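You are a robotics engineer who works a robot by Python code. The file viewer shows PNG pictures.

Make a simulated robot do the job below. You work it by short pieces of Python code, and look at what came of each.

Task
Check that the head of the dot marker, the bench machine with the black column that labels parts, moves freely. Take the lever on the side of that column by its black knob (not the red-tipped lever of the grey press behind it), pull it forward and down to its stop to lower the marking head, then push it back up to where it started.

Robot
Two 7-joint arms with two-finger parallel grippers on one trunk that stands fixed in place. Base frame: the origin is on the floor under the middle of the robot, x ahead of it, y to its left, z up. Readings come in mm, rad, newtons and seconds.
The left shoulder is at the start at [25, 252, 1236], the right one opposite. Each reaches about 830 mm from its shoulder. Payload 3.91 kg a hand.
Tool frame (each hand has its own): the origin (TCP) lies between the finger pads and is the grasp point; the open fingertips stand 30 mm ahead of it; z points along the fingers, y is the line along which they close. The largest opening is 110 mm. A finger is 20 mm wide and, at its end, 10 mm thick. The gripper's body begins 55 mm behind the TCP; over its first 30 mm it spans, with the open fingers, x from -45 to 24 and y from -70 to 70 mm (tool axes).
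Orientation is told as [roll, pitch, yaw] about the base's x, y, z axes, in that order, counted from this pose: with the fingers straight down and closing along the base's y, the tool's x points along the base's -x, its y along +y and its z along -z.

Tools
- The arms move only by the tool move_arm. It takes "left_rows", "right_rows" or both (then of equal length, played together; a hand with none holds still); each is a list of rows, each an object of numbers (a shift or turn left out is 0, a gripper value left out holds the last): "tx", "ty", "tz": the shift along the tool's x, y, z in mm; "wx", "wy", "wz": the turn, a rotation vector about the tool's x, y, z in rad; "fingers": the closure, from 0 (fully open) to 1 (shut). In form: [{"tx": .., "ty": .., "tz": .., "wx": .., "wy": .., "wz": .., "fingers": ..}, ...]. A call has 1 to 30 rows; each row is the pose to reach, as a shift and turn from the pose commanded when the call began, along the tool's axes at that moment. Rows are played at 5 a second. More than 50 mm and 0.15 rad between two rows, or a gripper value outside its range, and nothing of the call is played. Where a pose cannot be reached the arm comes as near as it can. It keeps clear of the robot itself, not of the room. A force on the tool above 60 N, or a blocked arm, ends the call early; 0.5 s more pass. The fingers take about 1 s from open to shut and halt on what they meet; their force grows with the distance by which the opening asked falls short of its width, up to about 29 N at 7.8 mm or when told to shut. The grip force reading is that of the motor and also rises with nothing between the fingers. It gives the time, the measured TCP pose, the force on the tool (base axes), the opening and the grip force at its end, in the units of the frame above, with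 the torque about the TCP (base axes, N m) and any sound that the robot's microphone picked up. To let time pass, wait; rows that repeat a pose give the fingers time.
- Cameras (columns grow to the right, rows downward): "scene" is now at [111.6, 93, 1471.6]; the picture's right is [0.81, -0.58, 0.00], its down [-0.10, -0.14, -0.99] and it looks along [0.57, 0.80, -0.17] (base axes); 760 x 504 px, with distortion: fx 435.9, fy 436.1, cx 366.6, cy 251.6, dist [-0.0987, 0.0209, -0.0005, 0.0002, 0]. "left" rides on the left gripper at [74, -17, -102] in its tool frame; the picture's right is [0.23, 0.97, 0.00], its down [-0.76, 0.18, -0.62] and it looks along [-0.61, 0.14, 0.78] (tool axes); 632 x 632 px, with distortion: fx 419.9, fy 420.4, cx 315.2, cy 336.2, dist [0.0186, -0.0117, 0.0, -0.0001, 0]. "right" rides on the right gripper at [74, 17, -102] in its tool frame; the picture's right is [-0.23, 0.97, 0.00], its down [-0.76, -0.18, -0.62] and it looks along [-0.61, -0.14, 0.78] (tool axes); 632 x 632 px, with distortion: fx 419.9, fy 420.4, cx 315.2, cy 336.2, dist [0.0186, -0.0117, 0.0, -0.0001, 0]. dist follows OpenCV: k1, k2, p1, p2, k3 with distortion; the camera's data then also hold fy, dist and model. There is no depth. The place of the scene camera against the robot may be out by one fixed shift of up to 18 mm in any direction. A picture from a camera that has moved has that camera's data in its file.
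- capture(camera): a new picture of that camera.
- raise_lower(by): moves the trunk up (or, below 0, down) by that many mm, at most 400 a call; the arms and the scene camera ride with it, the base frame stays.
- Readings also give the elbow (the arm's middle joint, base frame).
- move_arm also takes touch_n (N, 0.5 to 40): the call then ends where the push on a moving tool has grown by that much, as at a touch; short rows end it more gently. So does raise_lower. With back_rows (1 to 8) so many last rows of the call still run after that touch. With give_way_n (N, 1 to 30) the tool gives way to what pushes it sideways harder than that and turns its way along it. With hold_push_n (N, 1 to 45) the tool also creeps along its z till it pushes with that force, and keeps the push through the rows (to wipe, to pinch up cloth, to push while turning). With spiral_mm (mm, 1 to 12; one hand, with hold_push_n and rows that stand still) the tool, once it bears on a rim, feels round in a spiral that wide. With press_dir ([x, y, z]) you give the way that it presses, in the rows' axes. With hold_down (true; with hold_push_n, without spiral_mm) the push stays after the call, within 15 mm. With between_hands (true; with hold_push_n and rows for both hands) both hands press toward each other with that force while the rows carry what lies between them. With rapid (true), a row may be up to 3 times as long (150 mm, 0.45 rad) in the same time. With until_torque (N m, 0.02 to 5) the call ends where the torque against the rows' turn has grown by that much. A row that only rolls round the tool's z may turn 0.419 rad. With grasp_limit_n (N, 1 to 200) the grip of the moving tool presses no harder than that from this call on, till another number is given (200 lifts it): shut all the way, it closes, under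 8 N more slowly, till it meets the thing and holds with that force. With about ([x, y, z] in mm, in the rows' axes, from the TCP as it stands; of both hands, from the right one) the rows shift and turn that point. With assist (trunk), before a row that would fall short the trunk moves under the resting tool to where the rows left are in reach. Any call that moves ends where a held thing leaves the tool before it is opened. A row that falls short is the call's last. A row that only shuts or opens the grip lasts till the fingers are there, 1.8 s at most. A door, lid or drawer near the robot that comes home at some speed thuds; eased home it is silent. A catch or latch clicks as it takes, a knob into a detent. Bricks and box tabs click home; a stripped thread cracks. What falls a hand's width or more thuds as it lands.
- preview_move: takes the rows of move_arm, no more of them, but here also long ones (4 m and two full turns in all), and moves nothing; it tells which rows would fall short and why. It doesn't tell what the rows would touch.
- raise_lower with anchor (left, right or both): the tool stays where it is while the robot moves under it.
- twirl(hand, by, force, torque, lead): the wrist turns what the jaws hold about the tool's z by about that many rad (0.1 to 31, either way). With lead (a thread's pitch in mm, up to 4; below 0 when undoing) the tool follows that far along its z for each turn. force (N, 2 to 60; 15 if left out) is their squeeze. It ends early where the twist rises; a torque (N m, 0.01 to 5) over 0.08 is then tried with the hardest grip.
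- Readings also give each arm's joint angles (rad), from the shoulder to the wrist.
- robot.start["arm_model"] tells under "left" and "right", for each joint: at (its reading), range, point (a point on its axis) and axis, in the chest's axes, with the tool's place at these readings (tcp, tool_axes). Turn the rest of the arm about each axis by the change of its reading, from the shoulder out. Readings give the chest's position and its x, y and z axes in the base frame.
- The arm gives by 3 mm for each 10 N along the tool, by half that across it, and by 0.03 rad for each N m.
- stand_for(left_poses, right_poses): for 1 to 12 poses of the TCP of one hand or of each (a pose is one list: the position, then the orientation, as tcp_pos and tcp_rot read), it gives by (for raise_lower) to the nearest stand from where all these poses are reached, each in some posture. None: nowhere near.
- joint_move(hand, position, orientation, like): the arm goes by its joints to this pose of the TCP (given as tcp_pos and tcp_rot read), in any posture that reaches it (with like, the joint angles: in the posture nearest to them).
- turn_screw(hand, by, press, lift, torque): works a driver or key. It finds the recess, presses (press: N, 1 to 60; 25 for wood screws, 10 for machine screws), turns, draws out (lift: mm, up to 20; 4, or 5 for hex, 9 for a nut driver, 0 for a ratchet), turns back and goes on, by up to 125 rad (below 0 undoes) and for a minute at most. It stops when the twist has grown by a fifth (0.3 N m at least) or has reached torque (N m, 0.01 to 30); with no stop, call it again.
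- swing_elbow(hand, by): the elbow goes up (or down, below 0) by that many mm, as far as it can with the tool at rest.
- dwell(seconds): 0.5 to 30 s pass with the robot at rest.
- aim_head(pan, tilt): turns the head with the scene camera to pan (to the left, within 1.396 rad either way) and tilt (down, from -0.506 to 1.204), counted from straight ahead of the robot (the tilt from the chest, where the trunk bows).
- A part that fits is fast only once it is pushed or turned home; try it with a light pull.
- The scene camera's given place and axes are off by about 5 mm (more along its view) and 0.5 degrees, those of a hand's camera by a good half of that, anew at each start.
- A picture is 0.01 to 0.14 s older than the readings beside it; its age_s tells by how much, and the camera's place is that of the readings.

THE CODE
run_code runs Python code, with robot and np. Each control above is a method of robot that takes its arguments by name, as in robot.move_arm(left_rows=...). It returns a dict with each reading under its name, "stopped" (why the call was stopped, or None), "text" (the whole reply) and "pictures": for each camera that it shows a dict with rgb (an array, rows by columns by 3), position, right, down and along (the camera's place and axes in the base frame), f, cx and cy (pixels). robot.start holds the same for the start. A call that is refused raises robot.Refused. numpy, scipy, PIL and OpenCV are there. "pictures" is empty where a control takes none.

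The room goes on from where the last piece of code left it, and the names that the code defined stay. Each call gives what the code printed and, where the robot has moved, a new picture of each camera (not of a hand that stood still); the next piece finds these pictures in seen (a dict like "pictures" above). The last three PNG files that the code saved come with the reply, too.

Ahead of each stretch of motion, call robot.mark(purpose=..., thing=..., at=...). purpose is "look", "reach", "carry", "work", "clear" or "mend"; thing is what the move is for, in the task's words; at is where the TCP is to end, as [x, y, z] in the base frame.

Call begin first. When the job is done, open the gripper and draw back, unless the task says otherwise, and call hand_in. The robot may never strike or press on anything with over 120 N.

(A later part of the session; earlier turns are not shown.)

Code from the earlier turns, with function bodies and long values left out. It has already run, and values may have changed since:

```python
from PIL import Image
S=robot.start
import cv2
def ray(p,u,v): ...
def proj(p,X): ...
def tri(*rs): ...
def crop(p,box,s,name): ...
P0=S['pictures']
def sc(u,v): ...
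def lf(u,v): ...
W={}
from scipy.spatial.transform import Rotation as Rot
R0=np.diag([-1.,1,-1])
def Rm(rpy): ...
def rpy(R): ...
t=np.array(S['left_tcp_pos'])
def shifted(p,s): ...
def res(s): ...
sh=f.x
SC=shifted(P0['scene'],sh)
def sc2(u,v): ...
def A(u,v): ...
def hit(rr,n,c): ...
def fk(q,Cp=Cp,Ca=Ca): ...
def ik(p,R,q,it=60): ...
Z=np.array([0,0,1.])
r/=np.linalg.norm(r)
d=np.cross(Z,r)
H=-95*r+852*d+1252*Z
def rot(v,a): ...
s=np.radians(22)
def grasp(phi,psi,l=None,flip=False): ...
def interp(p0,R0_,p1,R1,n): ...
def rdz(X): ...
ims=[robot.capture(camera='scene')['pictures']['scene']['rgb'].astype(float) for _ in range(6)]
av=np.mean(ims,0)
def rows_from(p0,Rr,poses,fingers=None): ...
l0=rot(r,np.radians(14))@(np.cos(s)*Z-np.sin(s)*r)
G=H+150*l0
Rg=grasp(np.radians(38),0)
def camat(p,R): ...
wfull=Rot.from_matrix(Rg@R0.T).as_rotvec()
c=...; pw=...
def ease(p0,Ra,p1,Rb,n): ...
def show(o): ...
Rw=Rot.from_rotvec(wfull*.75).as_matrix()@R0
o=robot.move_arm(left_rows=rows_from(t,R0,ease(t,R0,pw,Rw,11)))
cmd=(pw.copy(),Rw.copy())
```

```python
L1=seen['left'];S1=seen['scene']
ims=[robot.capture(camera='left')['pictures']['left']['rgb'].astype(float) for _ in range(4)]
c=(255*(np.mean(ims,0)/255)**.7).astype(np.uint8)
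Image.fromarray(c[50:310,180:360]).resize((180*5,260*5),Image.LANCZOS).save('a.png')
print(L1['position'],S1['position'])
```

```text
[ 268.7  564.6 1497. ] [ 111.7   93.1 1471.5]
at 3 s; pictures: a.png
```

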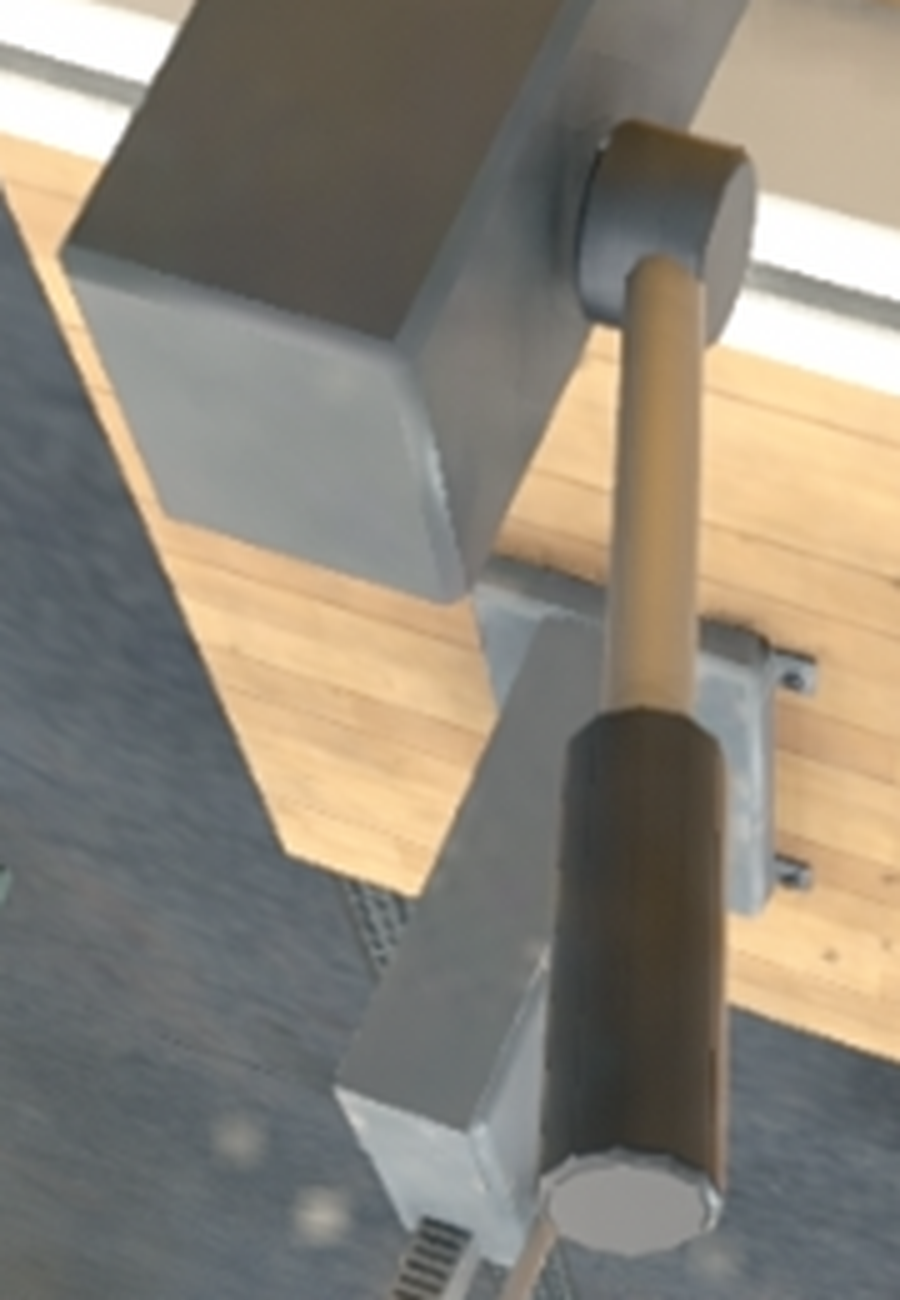

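```python
def a1(u,v): return ray(L1,180+u/5-.5,50+v/5-.5)
def s9(u,v): return ray(SC,305+u/9-.5,190+v/9-.5)
F={'knobtop':((630,1203),(182,122)),'knobbot':((645,757),(333,465)),'hubout':((728,255),(505,985)),'hubin':((605,222),(612,985)),'rodbase':((665,283),(535,920)),
'colFL':((400,345),(632,742)),'colFR':((62,255),(940,750)),'colBL':((465,600),(668,668)),'colBR':((165,517),(955,672))}
for k,(a,b) in F.items():
    X,e=tri(a1(*a),s9(*b));W[k]=X;print(k,X.round(1),np.round(e,1),rdz(X))
lv=W['knobtop']-W['rodbase'];print(np.linalg.norm(lv),lv/np.linalg.norm(lv)@np.c_[r,d,Z])
lv=W['knobtop']-W['knobbot'];print(np.linalg.norm(lv),lv/np.linalg.norm(lv)@np.c_[r,d,Z])
# horizontal edge directions
def hdir(r1,r2):
    n=np.cross(r1[1],r2[1]);v=np.cross(n,Z);v/=np.linalg.norm(v);v*=np.sign(v@r);return np.degrees(np.arctan2(v[1],v[0]))
print('base front',hdir(lf(85,645),lf(1020,88)),'groove',hdir(lf(470,525),lf(1055,195)),'plate',hdir(lf(714,686),lf(1002,541)))
print('bench edge',hdir(ray(P0['left'],135,200),ray(P0['left'],408,1)),'col top',hdir(a1(70,245),a1(390,338)),hdir(a1(168,517),a1(450,601)))
print('r',np.degrees(np.arctan2(r[1],r[0])))
for k,uv in(('knobtop',((540,1203),(722,1203))),('hub',((745,150),(712,350)))):
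    u,v=a1(*uv[0])[1],a1(*uv[1])[1];print(k,np.linalg.norm(u-v)*np.linalg.norm(W['knobtop' if k=='knobtop' else 'hubout']-L1['position']))
```

```text
knobtop [ 475.9  701.6 1415.7] [0.8 0.8] [-161  832 1416]
knobbot [ 500.9  692.  1351.7] [0.1 0.1] [-136  843 1352]
hubout [ 539.2  690.8 1247. ] [1. 1.] [-108  870 1247]
hubin [ 553.6  675.5 1248.2] [0.9 0.9] [ -87  869 1248]
rodbase [ 539.6  682.6 1261.1] [0.1 0.1] [-102  864 1261]
colFL [ 539.1  650.1 1302.7] [0.7 0.7] [ -80  841 1303]
colFR [ 581.   612.8 1302.3] [0.5 0.5] [ -24  844 1302]
colBL [ 576.8  690.  1304.7] [0.2 0.2] [ -81  896 1305]
colBR [ 618.1  651.5 1305.6] [0. 0.] [ -25  898 1306]
168.2695842558398 [-0.34690252 -0.1883864   0.91878681]
69.36609018928289 [-0.35263832 -0.15827321  0.92227751]
base front -44.72186400446267 groove -45.0487504210646 plate -44.77196042851254
bench edge -45.19385757908041 col top -44.17052013560147 -43.219674542555175
r -45.08104065248148
knobtop 22.479941024588634
hub 28.292354849079732
at 3 s; pictures: none, as the robot has not moved
```

```python
r=np.array([np.cos(np.radians(-44.9)),np.sin(np.radians(-44.9)),0]);d=np.cross(Z,r)
H=(W['hubout']+W['hubin'])/2
l0=W['knobtop']-H;print(np.linalg.norm(l0));l0/=np.linalg.norm(l0)
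G=W['knobtop']-31*l0
print(rdz(H),rdz(G),G)
for phi,psi in[(38,0),(42,0),(40,8),(46,5)]:
    Rg=grasp(np.radians(phi),np.radians(psi))
    poses=[(G-60*Rg[:,2],Rg),(G,Rg)]+[(H+rot(r,np.radians(a))@(G-H),rot(r,np.radians(a))@Rg) for a in range(10,111,10)]
    print(phi,psi,robot.preview_move(left_rows=rows_from(*cmd,poses))['text'])
    q=np.array(o['left_joint angles'])
    for i,(p,R) in enumerate(poses):
        q,e=ik(p,R,q)
        if i in(1,7,10): print('   ',(i-1)*10,round(e,3),q.round(2),'elb',rdz(fk(q)[2][3]),'cam',rdz(p+R@np.array([74,-17,-102])))
```

```text
183.19887211109187
[ -95  870 1248] [-147  839 1387] [ 487.81817843  698.44445153 1387.25122593]
38 0 left hand would fall short: row 13 (row 13: joint 5, 7 at its end (1 is at the shoulder); short by 25.0 mm and 0.175 rad; another posture of the arm reaches the last pose; with assist the robot looks for a place from which the rows are in reach)
    0 0.0 [ 0.08  2.03  0.38  1.18 -1.44  1.   -2.45] elb [-331  440 1386] cam [-143  713 1399]
    60 0.477 [ 2.97  2.32 -2.37  2.15 -2.86  0.58 -2.29] elb [-387  333 1034] cam [-143  660 1187]
    90 0.49 [ 2.97  2.57 -2.49  1.82 -2.69 -0.39 -3.  ] elb [-359  274  980] cam [-143  718 1091]
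42 0 left hand would fall short: row 12, 13 (row 12: joint 5, 7 at its end (1 is at the shoulder); short by 6.0 mm and 0.052 rad; another posture of the arm reaches the last pose; with assist the robot looks for a place from which the rows are in reach)
    0 0.0 [ 0.13  2.    0.34  1.25 -1.55  0.95 -2.36] elb [-341  437 1380] cam [-141  712 1391]
    60 0.565 [ 2.97  2.42 -2.37  2.15 -2.86  0.52 -2.4 ] elb [-379  310 1011] cam [-141  667 1183]
    90 0.519 [ 2.97  2.57 -2.51  1.78 -2.67 -0.49 -3.  ] elb [-358  274  979] cam [-141  726 1090]
40 8 left hand would fall short: row 11, 12, 13 (row 11: joint 5, 7 at its end (1 is at the shoulder); short by 7.0 mm and 0.052 rad; another posture of the arm reaches the last pose; with assist the robot looks for a place from which the rows are in reach)
    0 0.0 [ 0.12  1.96  0.39  1.21 -1.44  0.95 -2.6 ] elb [-344  440 1370] cam [-158  712 1389]
    60 0.0 [ 0.2   0.74  0.76  2.06 -2.74  0.45 -2.84] elb [-320  374 1004] cam [-158  669 1182]
    90 0.038 [ 0.18  0.61  0.62  1.71 -2.86 -0.5  -3.  ] elb [-297  348  972] cam [-158  728 1090]
46 5 left hand would fall short: row 12, 13 (row 12: joint 5, 7 at its end (1 is at the shoulder); short by 25.0 mm and 0.175 rad; another posture of the arm reaches the last pose; with assist the robot looks for a place from which the rows are in reach)
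    0 0.0 [ 0.2   1.93  0.32  1.32 -1.63  0.88 -2.4 ] elb [-355  436 1362] cam [-148  712 1379]
    60 0.0 [ 0.27  0.65  0.73  2.04 -2.81  0.34 -2.84] elb [-291  372  984] cam [-148  677 1177]
    90 0.025 [ 0.25  0.59  0.59  1.63 -2.86 -0.64 -3.  ] elb [-280  356  969] cam [-148  739 1090]
at 3 s; pictures: scene
```

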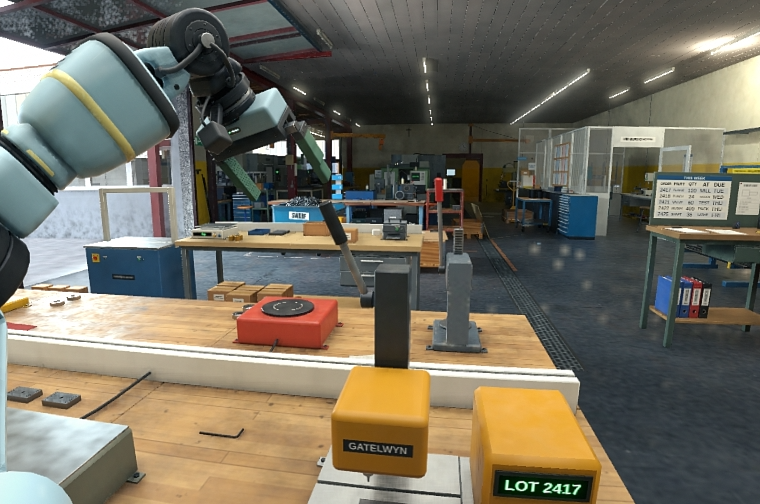

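```python
print('head L',rdz(hit(sc2(127,290),d,672)),'head R',rdz(hit(sc2(516,320),d,672)),'bottom',rdz(hit(sc2(300,512),d,668)),'top back L',rdz(hit(sc2(215,92),d,825)),'stylus',rdz(hit(sc2(273,550),r,-51)))
import itertools
def boxpts(lo,hi,n=6): return np.array(list(itertools.product(*[np.linspace(a,b,n) for a,b in zip(lo,hi)])))
HP=np.vstack([boxpts((-45,-70,-85),(24,70,-55)),boxpts((-45,-55,-150),(45,55,-85)),boxpts((50,-40,-130),(95,6,-92))])
def clear(p,R,drop):
    X=(HP@R.T+p)@np.c_[r,d,Z];lo=np.array([-117,664,1055-drop]);hi=np.array([19,830,1146-drop])
    return np.linalg.norm(np.maximum(0,np.maximum(lo-X,X-hi)),axis=1).min()
for phi,psi in[(38,0),(30,0),(30,10),(25,10),(30,18),(25,20),(35,12)]:
    Rg=grasp(np.radians(phi),np.radians(psi))
    poses=[(G-60*Rg[:,2],Rg),(G,Rg)]+[(H+rot(r,np.radians(a))@(G-H),rot(r,np.radians(a))@Rg) for a in range(10,111,10)]
    print(phi,psi,robot.preview_move(left_rows=rows_from(*cmd,poses))['text'][:150])
    print('   clear at 50..100', [round(clear(p,R,25)) for p,R in poses[6:12]])
```

```text
head L [-112  672 1135] head R [  20  672 1137] bottom [ -51  668 1057] top back L [-111  825 1139] stylus [ -51  608 1089]
38 0 left hand would fall short: row 13 (row 13: joint 5, 7 at its end (1 is at the shoulder); short by 25.0 mm and 0.175 rad; another posture of the arm r
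   clear at 50..100 [86, 47, 8, 0, 0, 0]
30 0 left hand would fall short: row 13 (row 13: joint 5, 7 at its end (1 is at the shoulder); short by 25.0 mm and 0.175 rad; another posture of the arm r
   clear at 50..100 [100, 62, 23, 4, 0, 0]
30 10 left hand would fall short: row 11, 12, 13 (row 11: joint 5, 7 at its end (1 is at the shoulder); short by 4.0 mm and 0.035 rad; another posture of th
   clear at 50..100 [96, 60, 31, 25, 7, 0]
25 10 left hand would fall short: row 12, 13 (row 12: joint 5, 7 at its end (1 is at the shoulder); short by 25.0 mm and 0.175 rad; another posture of the a
   clear at 50..100 [106, 68, 37, 29, 11, 0]
30 18 left hand would fall short: row 11, 12, 13 (row 11: joint 5, 7 at its end (1 is at the shoulder); short by 14.0 mm and 0.087 rad; another posture of t
   clear at 50..100 [98, 67, 46, 33, 6, 0]
25 20 left hand would fall short: row 1, 2, 11, 12, 13 (row 1: joint 7 at its end (1 is at the shoulder); short by 10.0 mm and 0.017 rad; another posture of
   clear at 50..100 [109, 76, 54, 38, 10, 0]
35 12 left hand would fall short: row 11, 12, 13 (row 11: joint 5, 7 at its end (1 is at the shoulder); short by 10.0 mm and 0.07 rad; another posture of th
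   clear at 50..100 [88, 54, 30, 23, 1, 0]
at 3 s; pictures: scene
```

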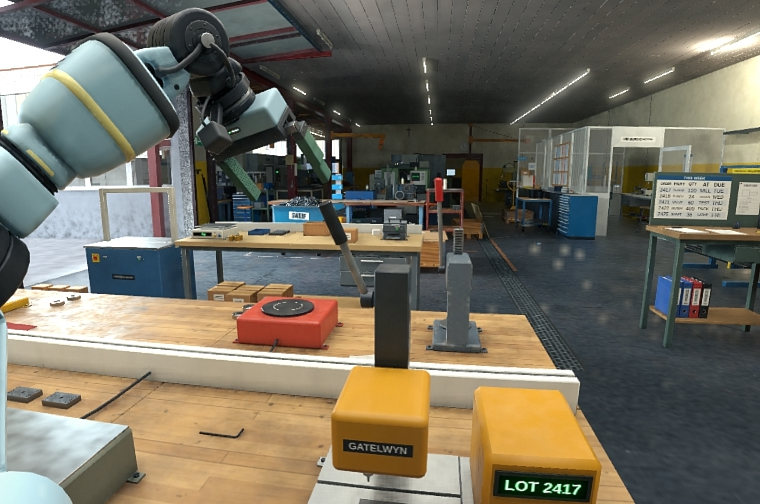

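```python
Rg=grasp(np.radians(25),np.radians(10))
p0,Ra=cmd;P1=G-75*Rg[:,2];w=Rot.from_matrix(Rg@Ra.T).as_rotvec();n=9;poses=[]
for k in range(1,n+1):
    u=k/n;u=.5*u+.5*(3*u*u-2*u**3)
    poses.append(((1-u)**2*p0+2*u*(1-u)*P1+u*u*G,Rot.from_rotvec(w*min(1,u/.8)).as_matrix()@Ra))
for p,R in poses: print((R.T@(W['knobtop']-p)).round(),(R.T@(W['knobbot']-p)).round())
rows=rows_from(*cmd,poses,fingers=np.linspace(.05,.5,n))
pv=robot.preview_move(left_rows=rows)['text'];print(pv)
if 'every row' in pv:
    robot.mark(purpose='reach',thing='black knob of the dot marker lever',at=[float(x) for x in G])
    o=robot.move_arm(left_rows=rows);cmd=(G.copy(),Rg.copy());show(o);print(G,rpy(Rg))
```

```text
[-56.   8. 109.] [-25.   2. 171.]
[-47.   6.  94.] [-16.   1. 156.]
[-38.   5.  76.] [ -6.   0. 138.]
[-29.   3.  56.] [  2.  -0. 118.]
[-22.   2.  36.] [ 9. -1. 98.]
[-18.   1.  16.] [14. -1. 78.]
[-15.   0.  -2.] [17. -1. 60.]
[-13.   0. -17.] [18. -1. 44.]
[-13.  -0. -28.] [19. -1. 34.]
every row is in reach
{'stopped': None, 'time_s': 5.0, 'left_tcp_pos': [488.2, 697.4, 1388.6], 'left_tcp_rot': [-0.388, -0.685, 0.786], 'left_ft_force': [-0.2, -0.6, -0.8], 'left_wrist_torque': [0.0, 0.01, -0.02], 'left_width': 55.3, 'left_grasp_force': 0.0, 'left_joint angles': [-0.131, 2.108, 0.517, 0.848, -1.08, 1.206, -2.916], 'left_elbow': [113.2, 529.3, 1399.8], "left joints allow a turn about the tool's z of": [0.0, -6.283], 'chest position': [5.2, -0.7, 1240.7]}
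[ 487.81817843  698.44445153 1387.25122593] [-0.38768652 -0.68295044  0.78364434]
at 5 s; pictures: scene, left
```

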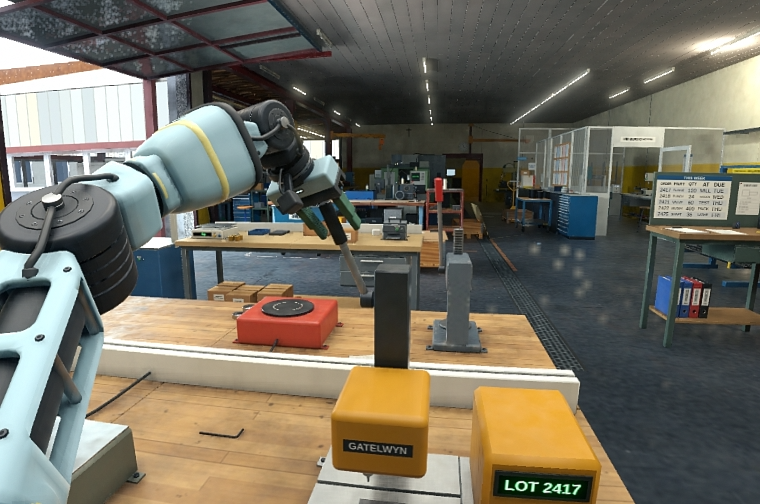

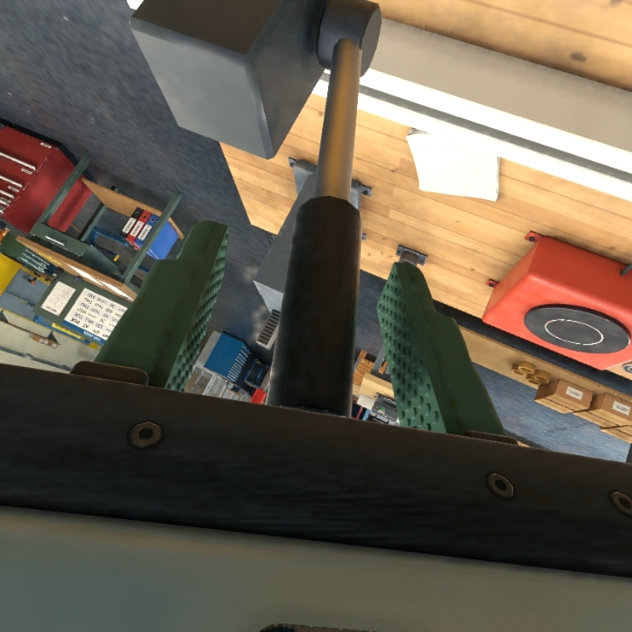

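```python
L2=seen['left'];S2=seen['scene']
pm=np.array(o['left_tcp_pos']);Rmm=Rm(o['left_tcp_rot'])
im=cv2.resize(L2['rgb'][0:440,180:440],None,fx=3,fy=3,interpolation=cv2.INTER_CUBIC)
im=(255*(im/255)**.7).astype(np.uint8)
def dot(X,col):
    q=proj(L2,X)[0];cv2.circle(im,(int((q[0]+.5-180)*3),int((q[1]+.5)*3)),4,col,-1)
for k in('knobtop','knobbot','hubout','hubin','rodbase','colFL','colBL','colBR'):dot(W[k],(255,0,0))
dot(G,(255,255,0))
for x in(-10,10):
    for y in(-27.6,27.6):dot(pm+Rmm@np.array([x,y,30]),(0,255,255))
Image.fromarray(im).save('a.png')
```

```text
at 5 s; pictures: a.png
```

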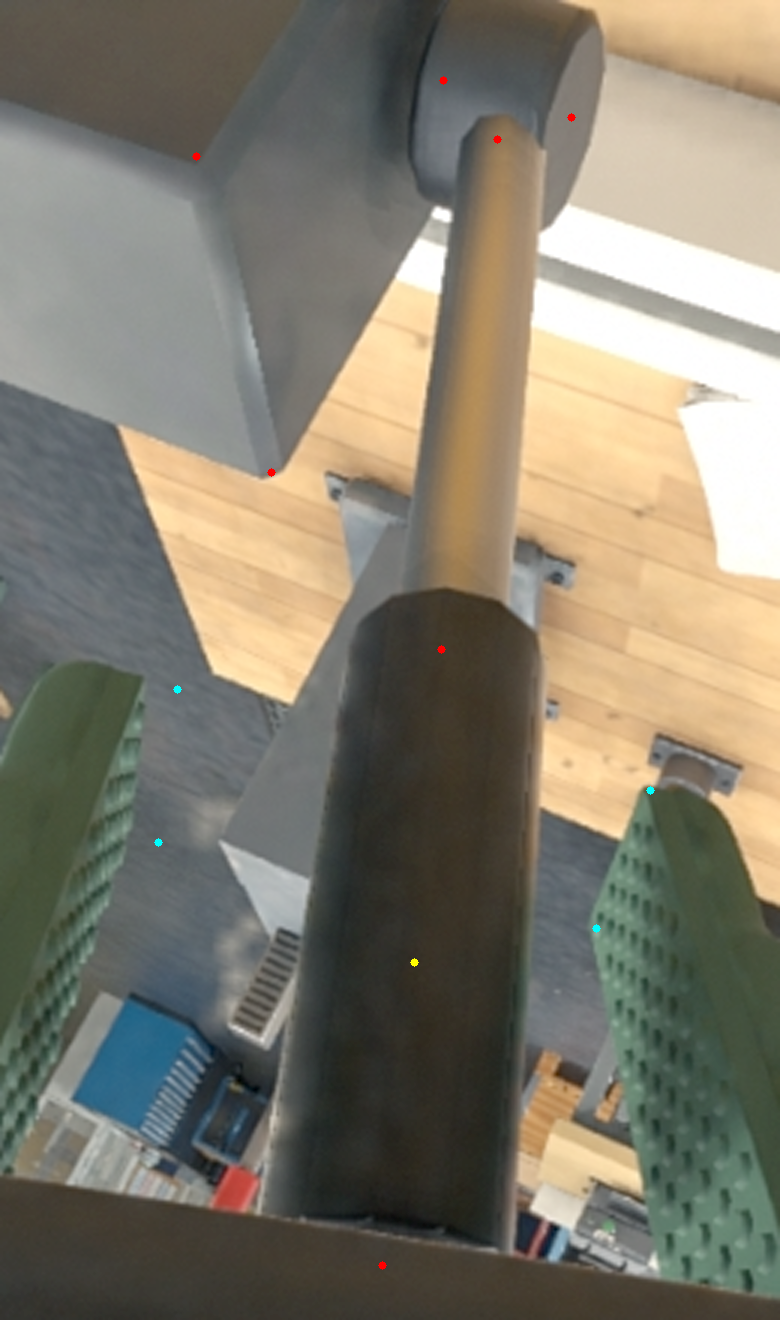

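```python
def intool(u,v,xz):
    oo,dd=ray(L2,180+u/3-.5,v/3-.5);oo=Rmm.T@(oo-pm);dd=Rmm.T@dd
    k=(xz-oo[2])/dd[2];return oo+k*dd
fl,fr_=intool(143,678,30),intool(648,790,30);print(fl,fr_)
kb=(intool(352,628,34)+intool(541,668,34))/2;print(kb,Rmm.T@(W['knobbot']-pm),Rmm.T@(G-pm))
dy=float(np.clip(kb[1]-(fl[1]+fr_[1])/2,-3,3));print(dy)
Gc=G+Rg[:,1]*dy
robot.mark(purpose='reach',thing='black knob of the dot marker lever',at=[float(x) for x in Gc])
o=robot.move_arm(left_rows=[dict(ty=dy,fingers=.65),dict(ty=dy,fingers=.8),dict(ty=dy,fingers=1),dict(ty=dy,fingers=1)])
cmd=(Gc.copy(),Rg.copy());show(o)
```

```text
[ 10.48593434 -31.42077645  30.        ] [10.01006209 27.23584982 30.        ]
[19.77066608  0.76995086 34.        ] [19.32731477  0.15864098 34.32297427] [0.49000882 1.44077932 0.86017701]
2.862414174161927
{'stopped': None, 'time_s': 6.3, 'left_tcp_pos': [486.7, 702.1, 1385.6], 'left_tcp_rot': [-0.388, -0.685, 0.783], 'left_ft_force': [-1.2, 2.7, 1.0], 'left_mean force': [-1.04, 2.25, -0.33], 'left_wrist_torque': [0.03, -0.05, -0.02], 'left_width': 22.9, 'left_grasp_force': 29.3, 'left_joint angles': [-0.133, 2.105, 0.515, 0.841, -1.08, 1.206, -2.925], 'left_elbow': [114.2, 529.5, 1397.4], "left joints allow a turn about the tool's z of": [0.0, -6.283], 'chest position': [5.6, -0.0, 1241.1]}
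at 6 s; pictures: scene, left
```

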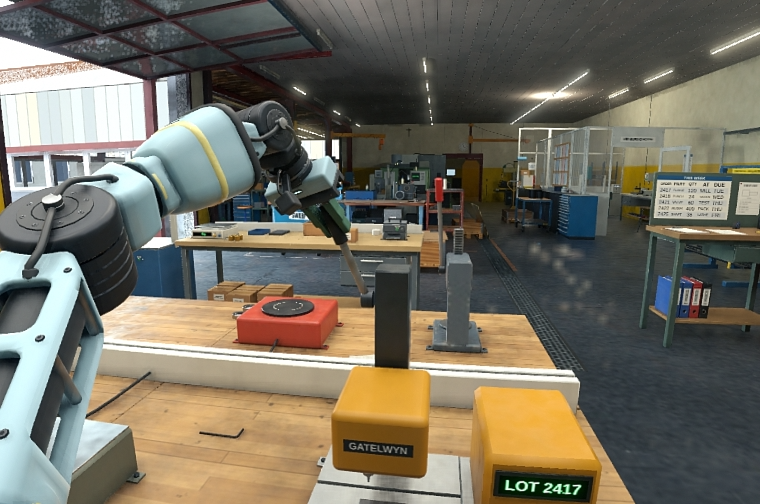

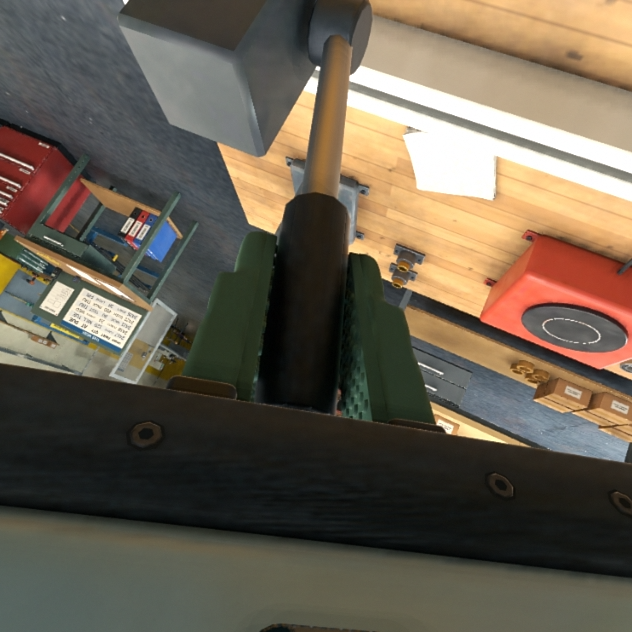

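```python
L3=seen['left'];S3=seen['scene']
pg=np.array(o['left_tcp_pos']);Rgm=Rm(o['left_tcp_rot'])
def arc(a):
    Q=rot(r,np.radians(a));return H+Q@(Gc-H),Q@Rg
def ang(p):
    a=pg-H;b=np.array(p)-H;a-=r*(a@r);b-=r*(b@r)
    return np.degrees(np.arctan2(np.cross(a,b)@r,a@b))
def rep(o):
    p=np.array(o['left_tcp_pos']);f=np.array(o['left_ft_force']);b=p-H;b-=r*(b@r);rad=np.linalg.norm(b);b/=rad
    print('angle',round(ang(p),1),'radius',round(rad,1),'lat',round(p@r,1),'F tang/rad/lat',np.round([f@np.cross(r,b),f@b,f@r],1),'elbow',rdz(np.array(o['left_elbow'])))
rep(o)
poses=[arc(a) for a in np.arange(3,61,3)]
robot.mark(purpose='work',thing='dot marker lever, pulled forward and down to its stop',at=[float(x) for x in poses[-1][0]])
o=robot.move_arm(left_rows=rows_from(*cmd,poses),touch_n=16)
print(o['text']);rep(o)
```

```text
angle 0.0 radius 141.0 lat -150.8 F tang/rad/lat [-1.2  0.8 -2.8] elbow [-293  456 1397]
time_s: 12.8
left_tcp_pos: [413.6, 629.2, 1291.4]
left_tcp_rot: [2.781, -1.419, -2.392]
left_ft_force: [2.9, 6.6, 0.3]
left_wrist_torque: [-0.19, -0.06, -0.19]
left_width: 22.9
left_grasp_force: 28.8
left_joint angles: [0.15, 0.883, 0.824, 2.087, -2.548, 0.777, -2.871]
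left_elbow: [27.5, 523.2, 1039.4]
right_tcp_pos: [299.6, 22.1, 1477.7]
right_tcp_rot: [0.0, 0.003, -0.001]
right_ft_force: [-1.2, -0.1, 0.1]
right_wrist_torque: [-0.05, 0.0, 0.02]
right_width: 110.1
right_grasp_force: 0.0
right_joint angles: [2.793, 0.031, -1.552, 1.086, -0.646, 2.007, -1.857]
right_elbow: [207.7, -231.8, 1518.2]
left joints allow a turn about the tool's z of: [0.698, -6.283]
trunk travel left (down, up): [-489.0, 26.0]
chest position: [5.6, 2.1, 1241.4]
chest axes: [[0.9737, -0.0003, -0.2277], [0.0, 1.0, -0.0013], [0.2277, 0.0012, 0.9737]]
head pan, tilt: [0.951, 0.173]
angle 59.9 radius 139.0 lat -151.2 F tang/rad/lat [-2.4 -6.3 -2.6] elbow [-350  390 1039]
at 13 s; pictures: scene, left
```

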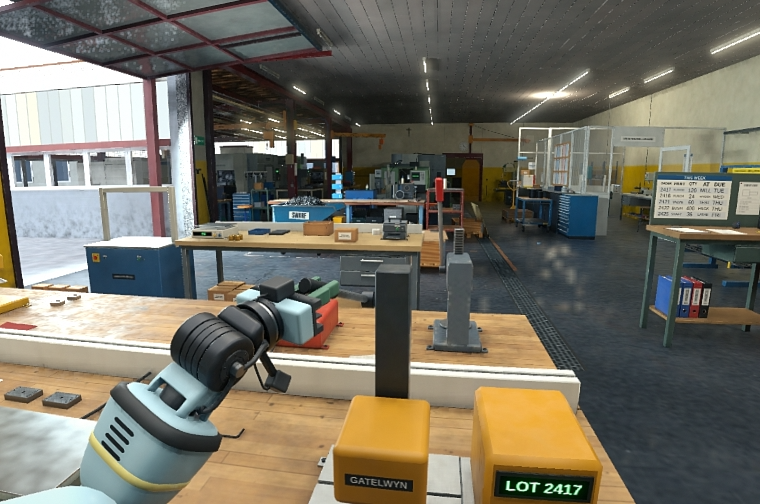

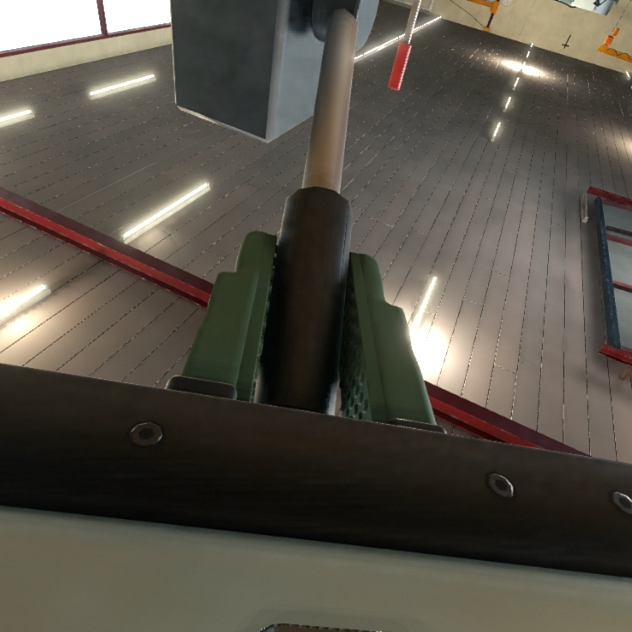

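```python
L4=seen['left'];S4=seen['scene'];o4=o
cmd=arc(60)
def panel(L,box=(160,0,420,260),k=3):
    im=cv2.resize(L['rgb'][box[1]:box[3],box[0]:box[2]],None,fx=k,fy=k,interpolation=cv2.INTER_CUBIC);im=(255*(im/255)**.6).astype(np.uint8)
    for n in('hubout','hubin','colFL','colBL','colBR','colFR'):
        q=proj(L,W[n])[0];cv2.circle(im,(int((q[0]+.5-box[0])*k),int((q[1]+.5-box[1])*k)),4,(255,0,0),-1)
    return im
Image.fromarray(np.hstack([panel(L3),panel(L4)])).save('a.png')
print(proj(L3,W['hubout']),proj(L4,W['hubout']),L4['age_s'])
Image.fromarray(np.hstack([S3['rgb'][250:504,240:480],S4['rgb'][250:504,240:480]])).resize((1440,762),Image.BICUBIC).save('b.png')
```

```text
[[362.22387915  38.81942029]] [[363.31459355  43.42872869]] 0.034
at 13 s; pictures: a.png, b.png
```

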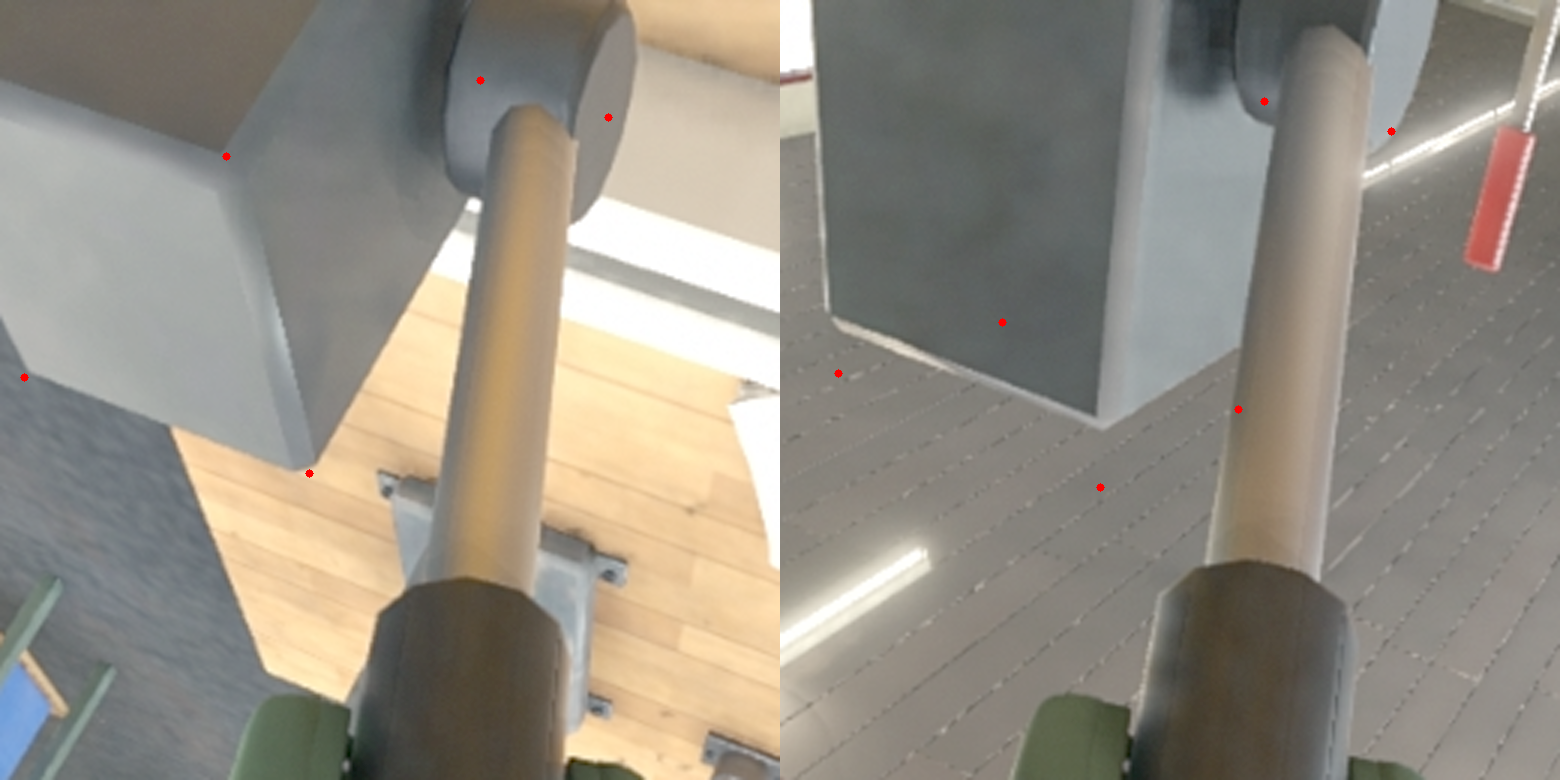

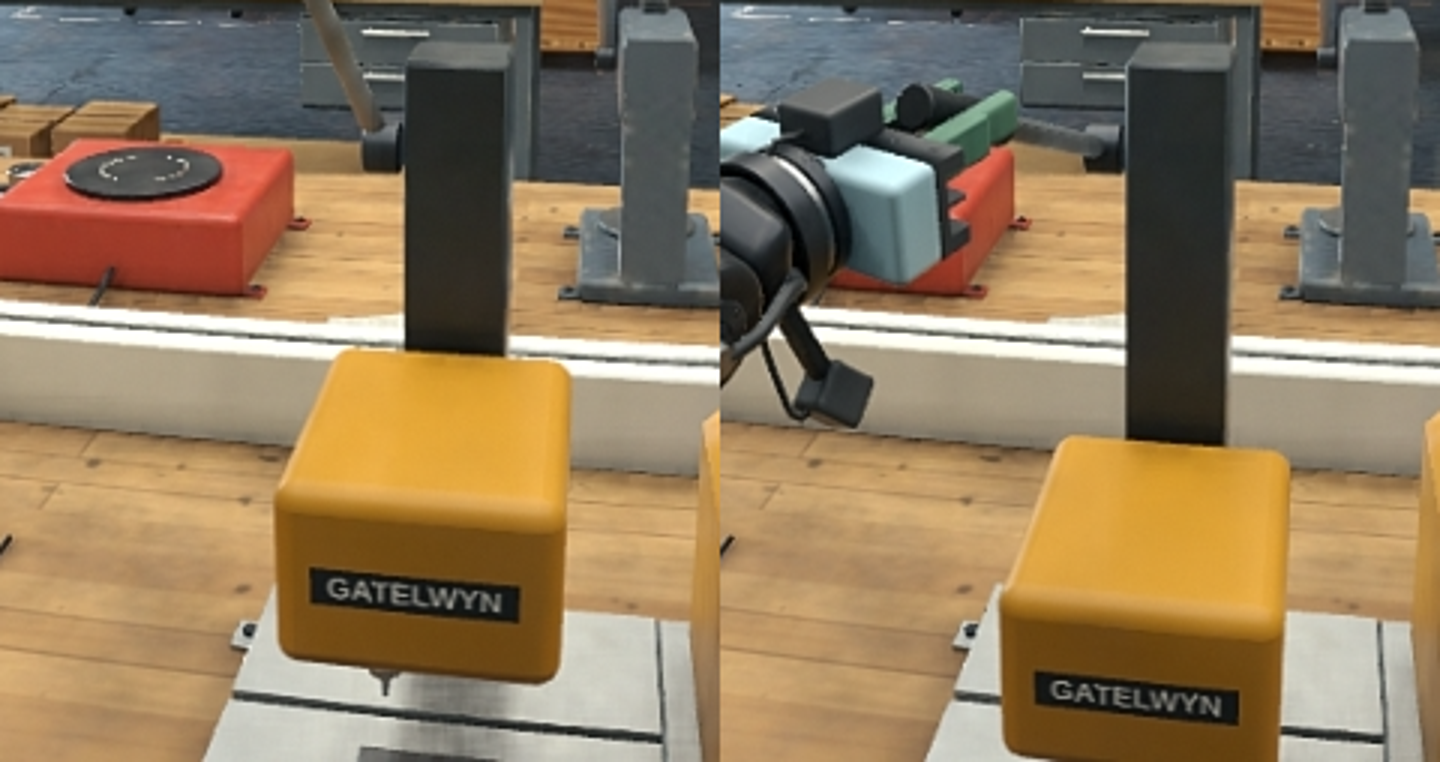

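```python
def c3(L,u,v): return ray(L,160+u/3-.5,v/3-.5)
X,e=tri(a1(728,255),c3(L3,603,112),c3(L4,623,45));print('hubout',rdz(X),X,e,'old',rdz(W['hubout']));hub2=X
X,e=tri(a1(400,345),c3(L3,226,170),c3(L4,322,425));print('colFL',rdz(X),e,'old',rdz(W['colFL']))
X,e=tri(a1(62,255),c3(L4,52,318));print('colFR',rdz(X),e,'old',rdz(W['colFR']))
print('chest',S['chest position'],o4['chest position'], S3['position'],S4['position'])
for Sx,(u,v) in((S3,(310,567)),(S4,(1035-720,672))):
    print(rdz(hit(ray(shifted(Sx,sh),240+u/3-.5,250+v/3-.5),d,668)))
for L in(L3,L4):
    print((np.array(L['position'])).round(1))
print(Rgm.T@(L3['position']-pg), Rm(o4['left_tcp_rot']).T@(L4['position']-np.array(o4['left_tcp_pos'])))
print(Rot.from_matrix(Rm(o4['left_tcp_rot'])@Rgm.T).as_rotvec(degrees=True)@np.c_[r,d,Z])
```

```text
hubout [-101  879 1238] [ 548.53654528  694.13835337 1238.13314725] [1.4098746011036782, 1.4213645627824434, 0.451110971482437] old [-106  870 1247]
colFL [ -72  850 1296] [0.40009644537526984, 0.47537462244898815, 0.10205299958279448] old [ -77  841 1303]
colFR [ -15  852 1297] [0.36240522824816906, 0.3624052282481733] old [ -21  844 1302]
chest [5.1, -0.8, 1240.7] [5.6, 2.1, 1241.4] [ 111.5   93.7 1471.5] [ 111.1   94.8 1472.5]
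[ -96  668 1105]
[ -95  668 1049]
[ 385.4  631.4 1417.5]
[ 334.8  582.  1202.7]
[  74.04432186  -18.71176042 -102.20126429] [  74.09523922  -18.15557529 -102.39746389]
[59.44323872 -0.64974345 -0.20559772]
at 13 s; pictures: none, as the robot has not moved
```

```python
Hold=H.copy();H=-95*r+878.5*d+1238.8*Z
rep(o4)
pA,RA=cmd;b=pA-H;b-=r*(b@r);b/=np.linalg.norm(b)
def arc2(a,k=1):
    Q=rot(r,np.radians(a));return H+Q@(pA-1.2*k*b-H),Q@RA
poses=[arc2(a,min(1,a/4)) for a in np.arange(1.5,30.1,1.5)]
print(robot.preview_move(left_rows=rows_from(*cmd,poses))['text'],[round(clear(p,R,56)) for p,R in poses[::3]])
robot.mark(purpose='work',thing='dot marker lever, pulled forward and down to its stop',at=[float(x) for x in arc2(15)[0]])
o=robot.move_arm(left_rows=rows_from(*cmd,poses),touch_n=10)
print(o['text']);rep(o)
```

```text
angle 55.1 radius 150.4 lat -151.2 F tang/rad/lat [-2.6 -6.2 -2.6] elbow [-350  390 1039]
every row is in reach [92, 75, 59, 46, 36, 32, 30]
time_s: 14.6
left_tcp_pos: [410.8, 627.0, 1278.3]
left_tcp_rot: [2.815, -1.288, -2.429]
left_ft_force: [0.6, 1.9, 0.4]
left_wrist_torque: [-0.12, -0.24, -0.08]
left_width: 22.9
left_grasp_force: 28.8
left_joint angles: [0.075, 0.826, 0.819, 2.086, -2.639, 0.553, -2.859]
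left_elbow: [12.1, 508.0, 1026.9]
right_tcp_pos: [298.6, 20.8, 1478.6]
right_tcp_rot: [0.0, 0.001, -0.001]
right_ft_force: [0.8, 0.6, 0.2]
right_wrist_torque: [-0.01, -0.01, -0.01]
right_width: 110.1
right_grasp_force: 0.1
right_joint angles: [2.8, 0.031, -1.55, 1.08, -0.646, 2.011, -1.857]
right_elbow: [203.3, -233.9, 1515.7]
left joints allow a turn about the tool's z of: [0.524, -6.283]
trunk travel left (down, up): [-489.0, 26.0]
chest position: [5.5, 0.8, 1240.4]
chest axes: [[0.9727, -0.0002, -0.2322], [0.0, 1.0, -0.0007], [0.2322, 0.0007, 0.9727]]
head pan, tilt: [0.951, 0.173]
stopped in row 7 (left hand): the force on the tool changed by as much as was asked; the commanded pose now lies on the row's line, as far along as the tool got
angle 60.3 radius 149.7 lat -151.6 F tang/rad/lat [-0.9 -1.6 -0.9] elbow [-350  368 1027]
at 15 s; pictures: scene, left
```

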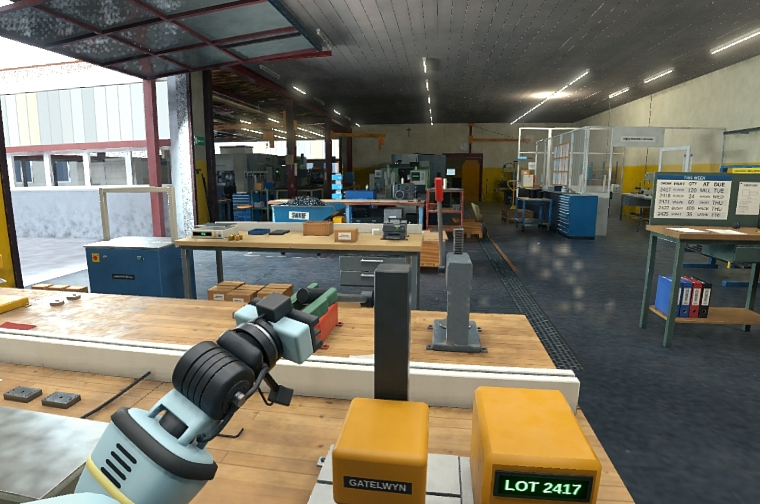

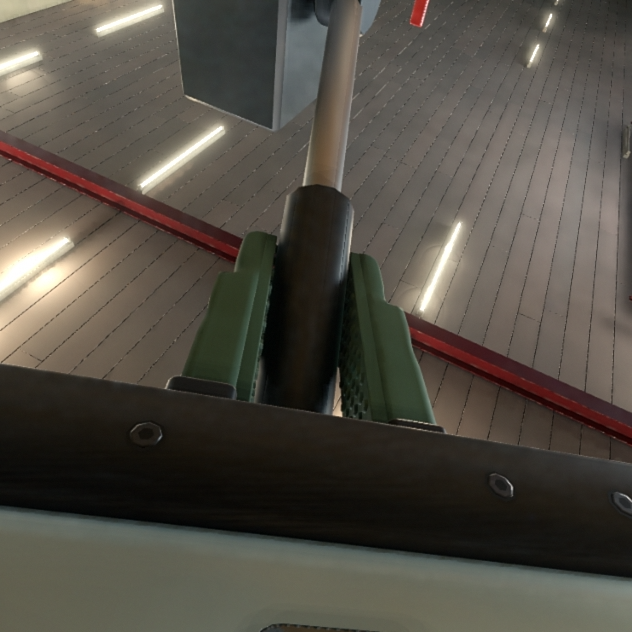

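```python
L5=seen['left'];S5=seen['scene'];o5=o
def plate(Sx):
    g=cv2.cvtColor(Sx['rgb'],cv2.COLOR_RGB2GRAY).astype(np.float32)
    T=cv2.cvtColor(P0['scene']['rgb'],cv2.COLOR_RGB2GRAY).astype(np.float32)[438:459,340:416]
    k=4;m=cv2.matchTemplate(cv2.resize(g[420:504,330:430],None,fx=k,fy=k,interpolation=cv2.INTER_CUBIC),cv2.resize(T,None,fx=k,fy=k,interpolation=cv2.INTER_CUBIC),cv2.TM_CCOEFF_NORMED)
    _,mx,_,lc=cv2.minMaxLoc(m);u,v=330+lc[0]/k+38,420+lc[1]/k+10
    return round(mx,2),(u,v),round(hit(ray(shifted(Sx,sh),u,v),d,668)[2],1)
for Sx in(P0['scene'],S3,S4,S5):print(plate(Sx))
Image.fromarray(np.hstack([S4['rgb'][250:504,200:440],S5['rgb'][250:504,200:440]])).resize((1440,762),Image.BICUBIC).save('b.png')
Image.fromarray(np.hstack([L['rgb'][0:430,220:420] for L in(L3,L4,L5)])).resize((1500,1075),Image.BICUBIC).save('a.png')
print(Rot.from_matrix(Rm(o5['left_tcp_rot'])@Rgm.T).as_rotvec(degrees=True)@np.c_[r,d,Z])
```

```text
(1.0, (378.0, 448.0), np.float64(1095.2))
(0.99, (378.0, 448.0), np.float64(1095.1))
(0.88, (378.5, 482.25), np.float64(1040.9))
(0.87, (377.5, 484.75), np.float64(1035.8))
[ 6.69126461e+01 -1.52684921e+00 -5.77398248e-03]
at 15 s; pictures: b.png, a.png
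```

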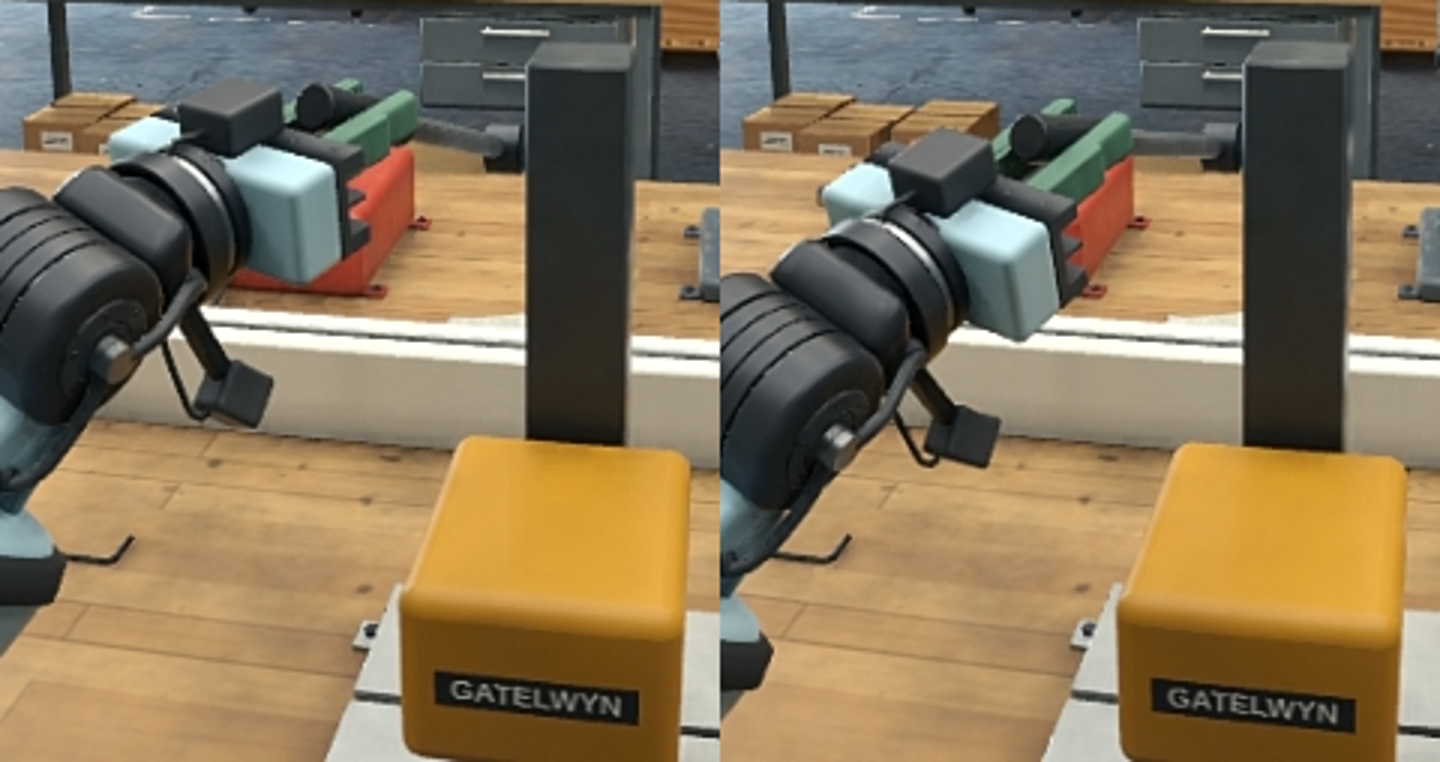

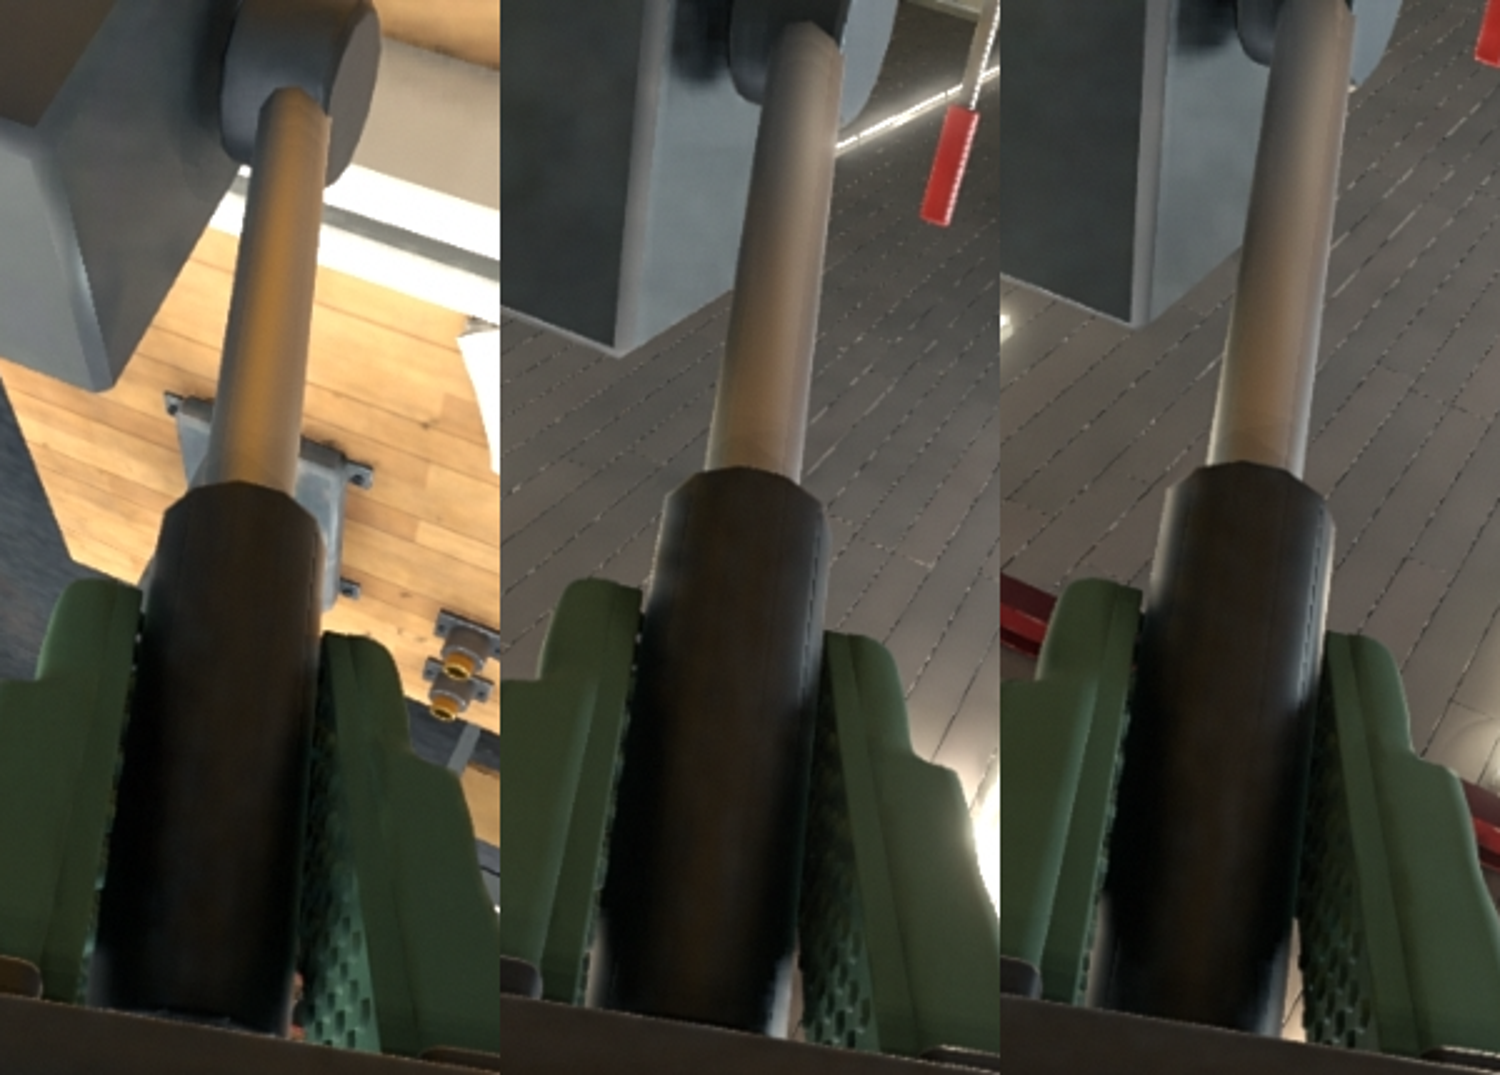

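```python
pB=np.array(o5['left_tcp_pos']);RB=Rm(o5['left_tcp_rot']);aB=ang(pB)
def arc3(a):
    Q=rot(r,np.radians(a));return H+Q@(pB-H),Q@RB
tot=aB+.8
angs=list(np.linspace(0,tot-3,20)[1:])+[tot-1.5,tot-.5,tot]
poses=[arc3(-a) for a in angs];print(poses[-1][0],pg)
pv=robot.preview_move(left_rows=rows_from(pB,RB,poses))['text'];print(pv)
if 'every row' in pv:
    robot.mark(purpose='work',thing='dot marker lever, pushed back up to where it started',at=[float(x) for x in poses[-1][0]])
    o=robot.move_arm(left_rows=rows_from(pB,RB,poses),touch_n=14)
    print(o['text']);rep(o)
```

```text
[ 487.92179895  704.39147577 1384.3210419 ] [ 486.7  702.1 1385.6]
every row is in reach
time_s: 21.6
left_tcp_pos: [485.6, 701.3, 1385.8]
left_tcp_rot: [-0.412, -0.785, 0.807]
left_ft_force: [-8.4, -2.1, -0.4]
left_wrist_torque: [-0.23, 0.01, 0.03]
left_width: 22.9
left_grasp_force: 28.4
left_joint angles: [-0.127, 1.967, 0.723, 1.002, -1.358, 1.176, -2.827]
left_elbow: [99.0, 548.6, 1366.5]
right_tcp_pos: [296.9, 21.1, 1478.7]
right_tcp_rot: [0.002, 0.0, -0.001]
right_ft_force: [-0.3, 0.1, 0.3]
right_wrist_torque: [0.02, 0.01, -0.02]
right_width: 110.1
right_grasp_force: 0.0
right_joint angles: [2.8, 0.031, -1.55, 1.082, -0.646, 2.011, -1.857]
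right_elbow: [203.3, -233.9, 1515.7]
left joints allow a turn about the tool's z of: [0.175, -5.934]
trunk travel left (down, up): [-489.0, 26.0]
chest position: [4.0, 0.2, 1240.7]
chest axes: [[0.9731, 0.0001, -0.2304], [0.0, 1.0, 0.0002], [0.2304, -0.0002, 0.9731]]
head pan, tilt: [0.951, 0.173]
angle 0.5 radius 152.1 lat -151.1 F tang/rad/lat [ 7.3  1.5 -4.5] elbow [-317  458 1366]
at 22 s; pictures: scene, left
```

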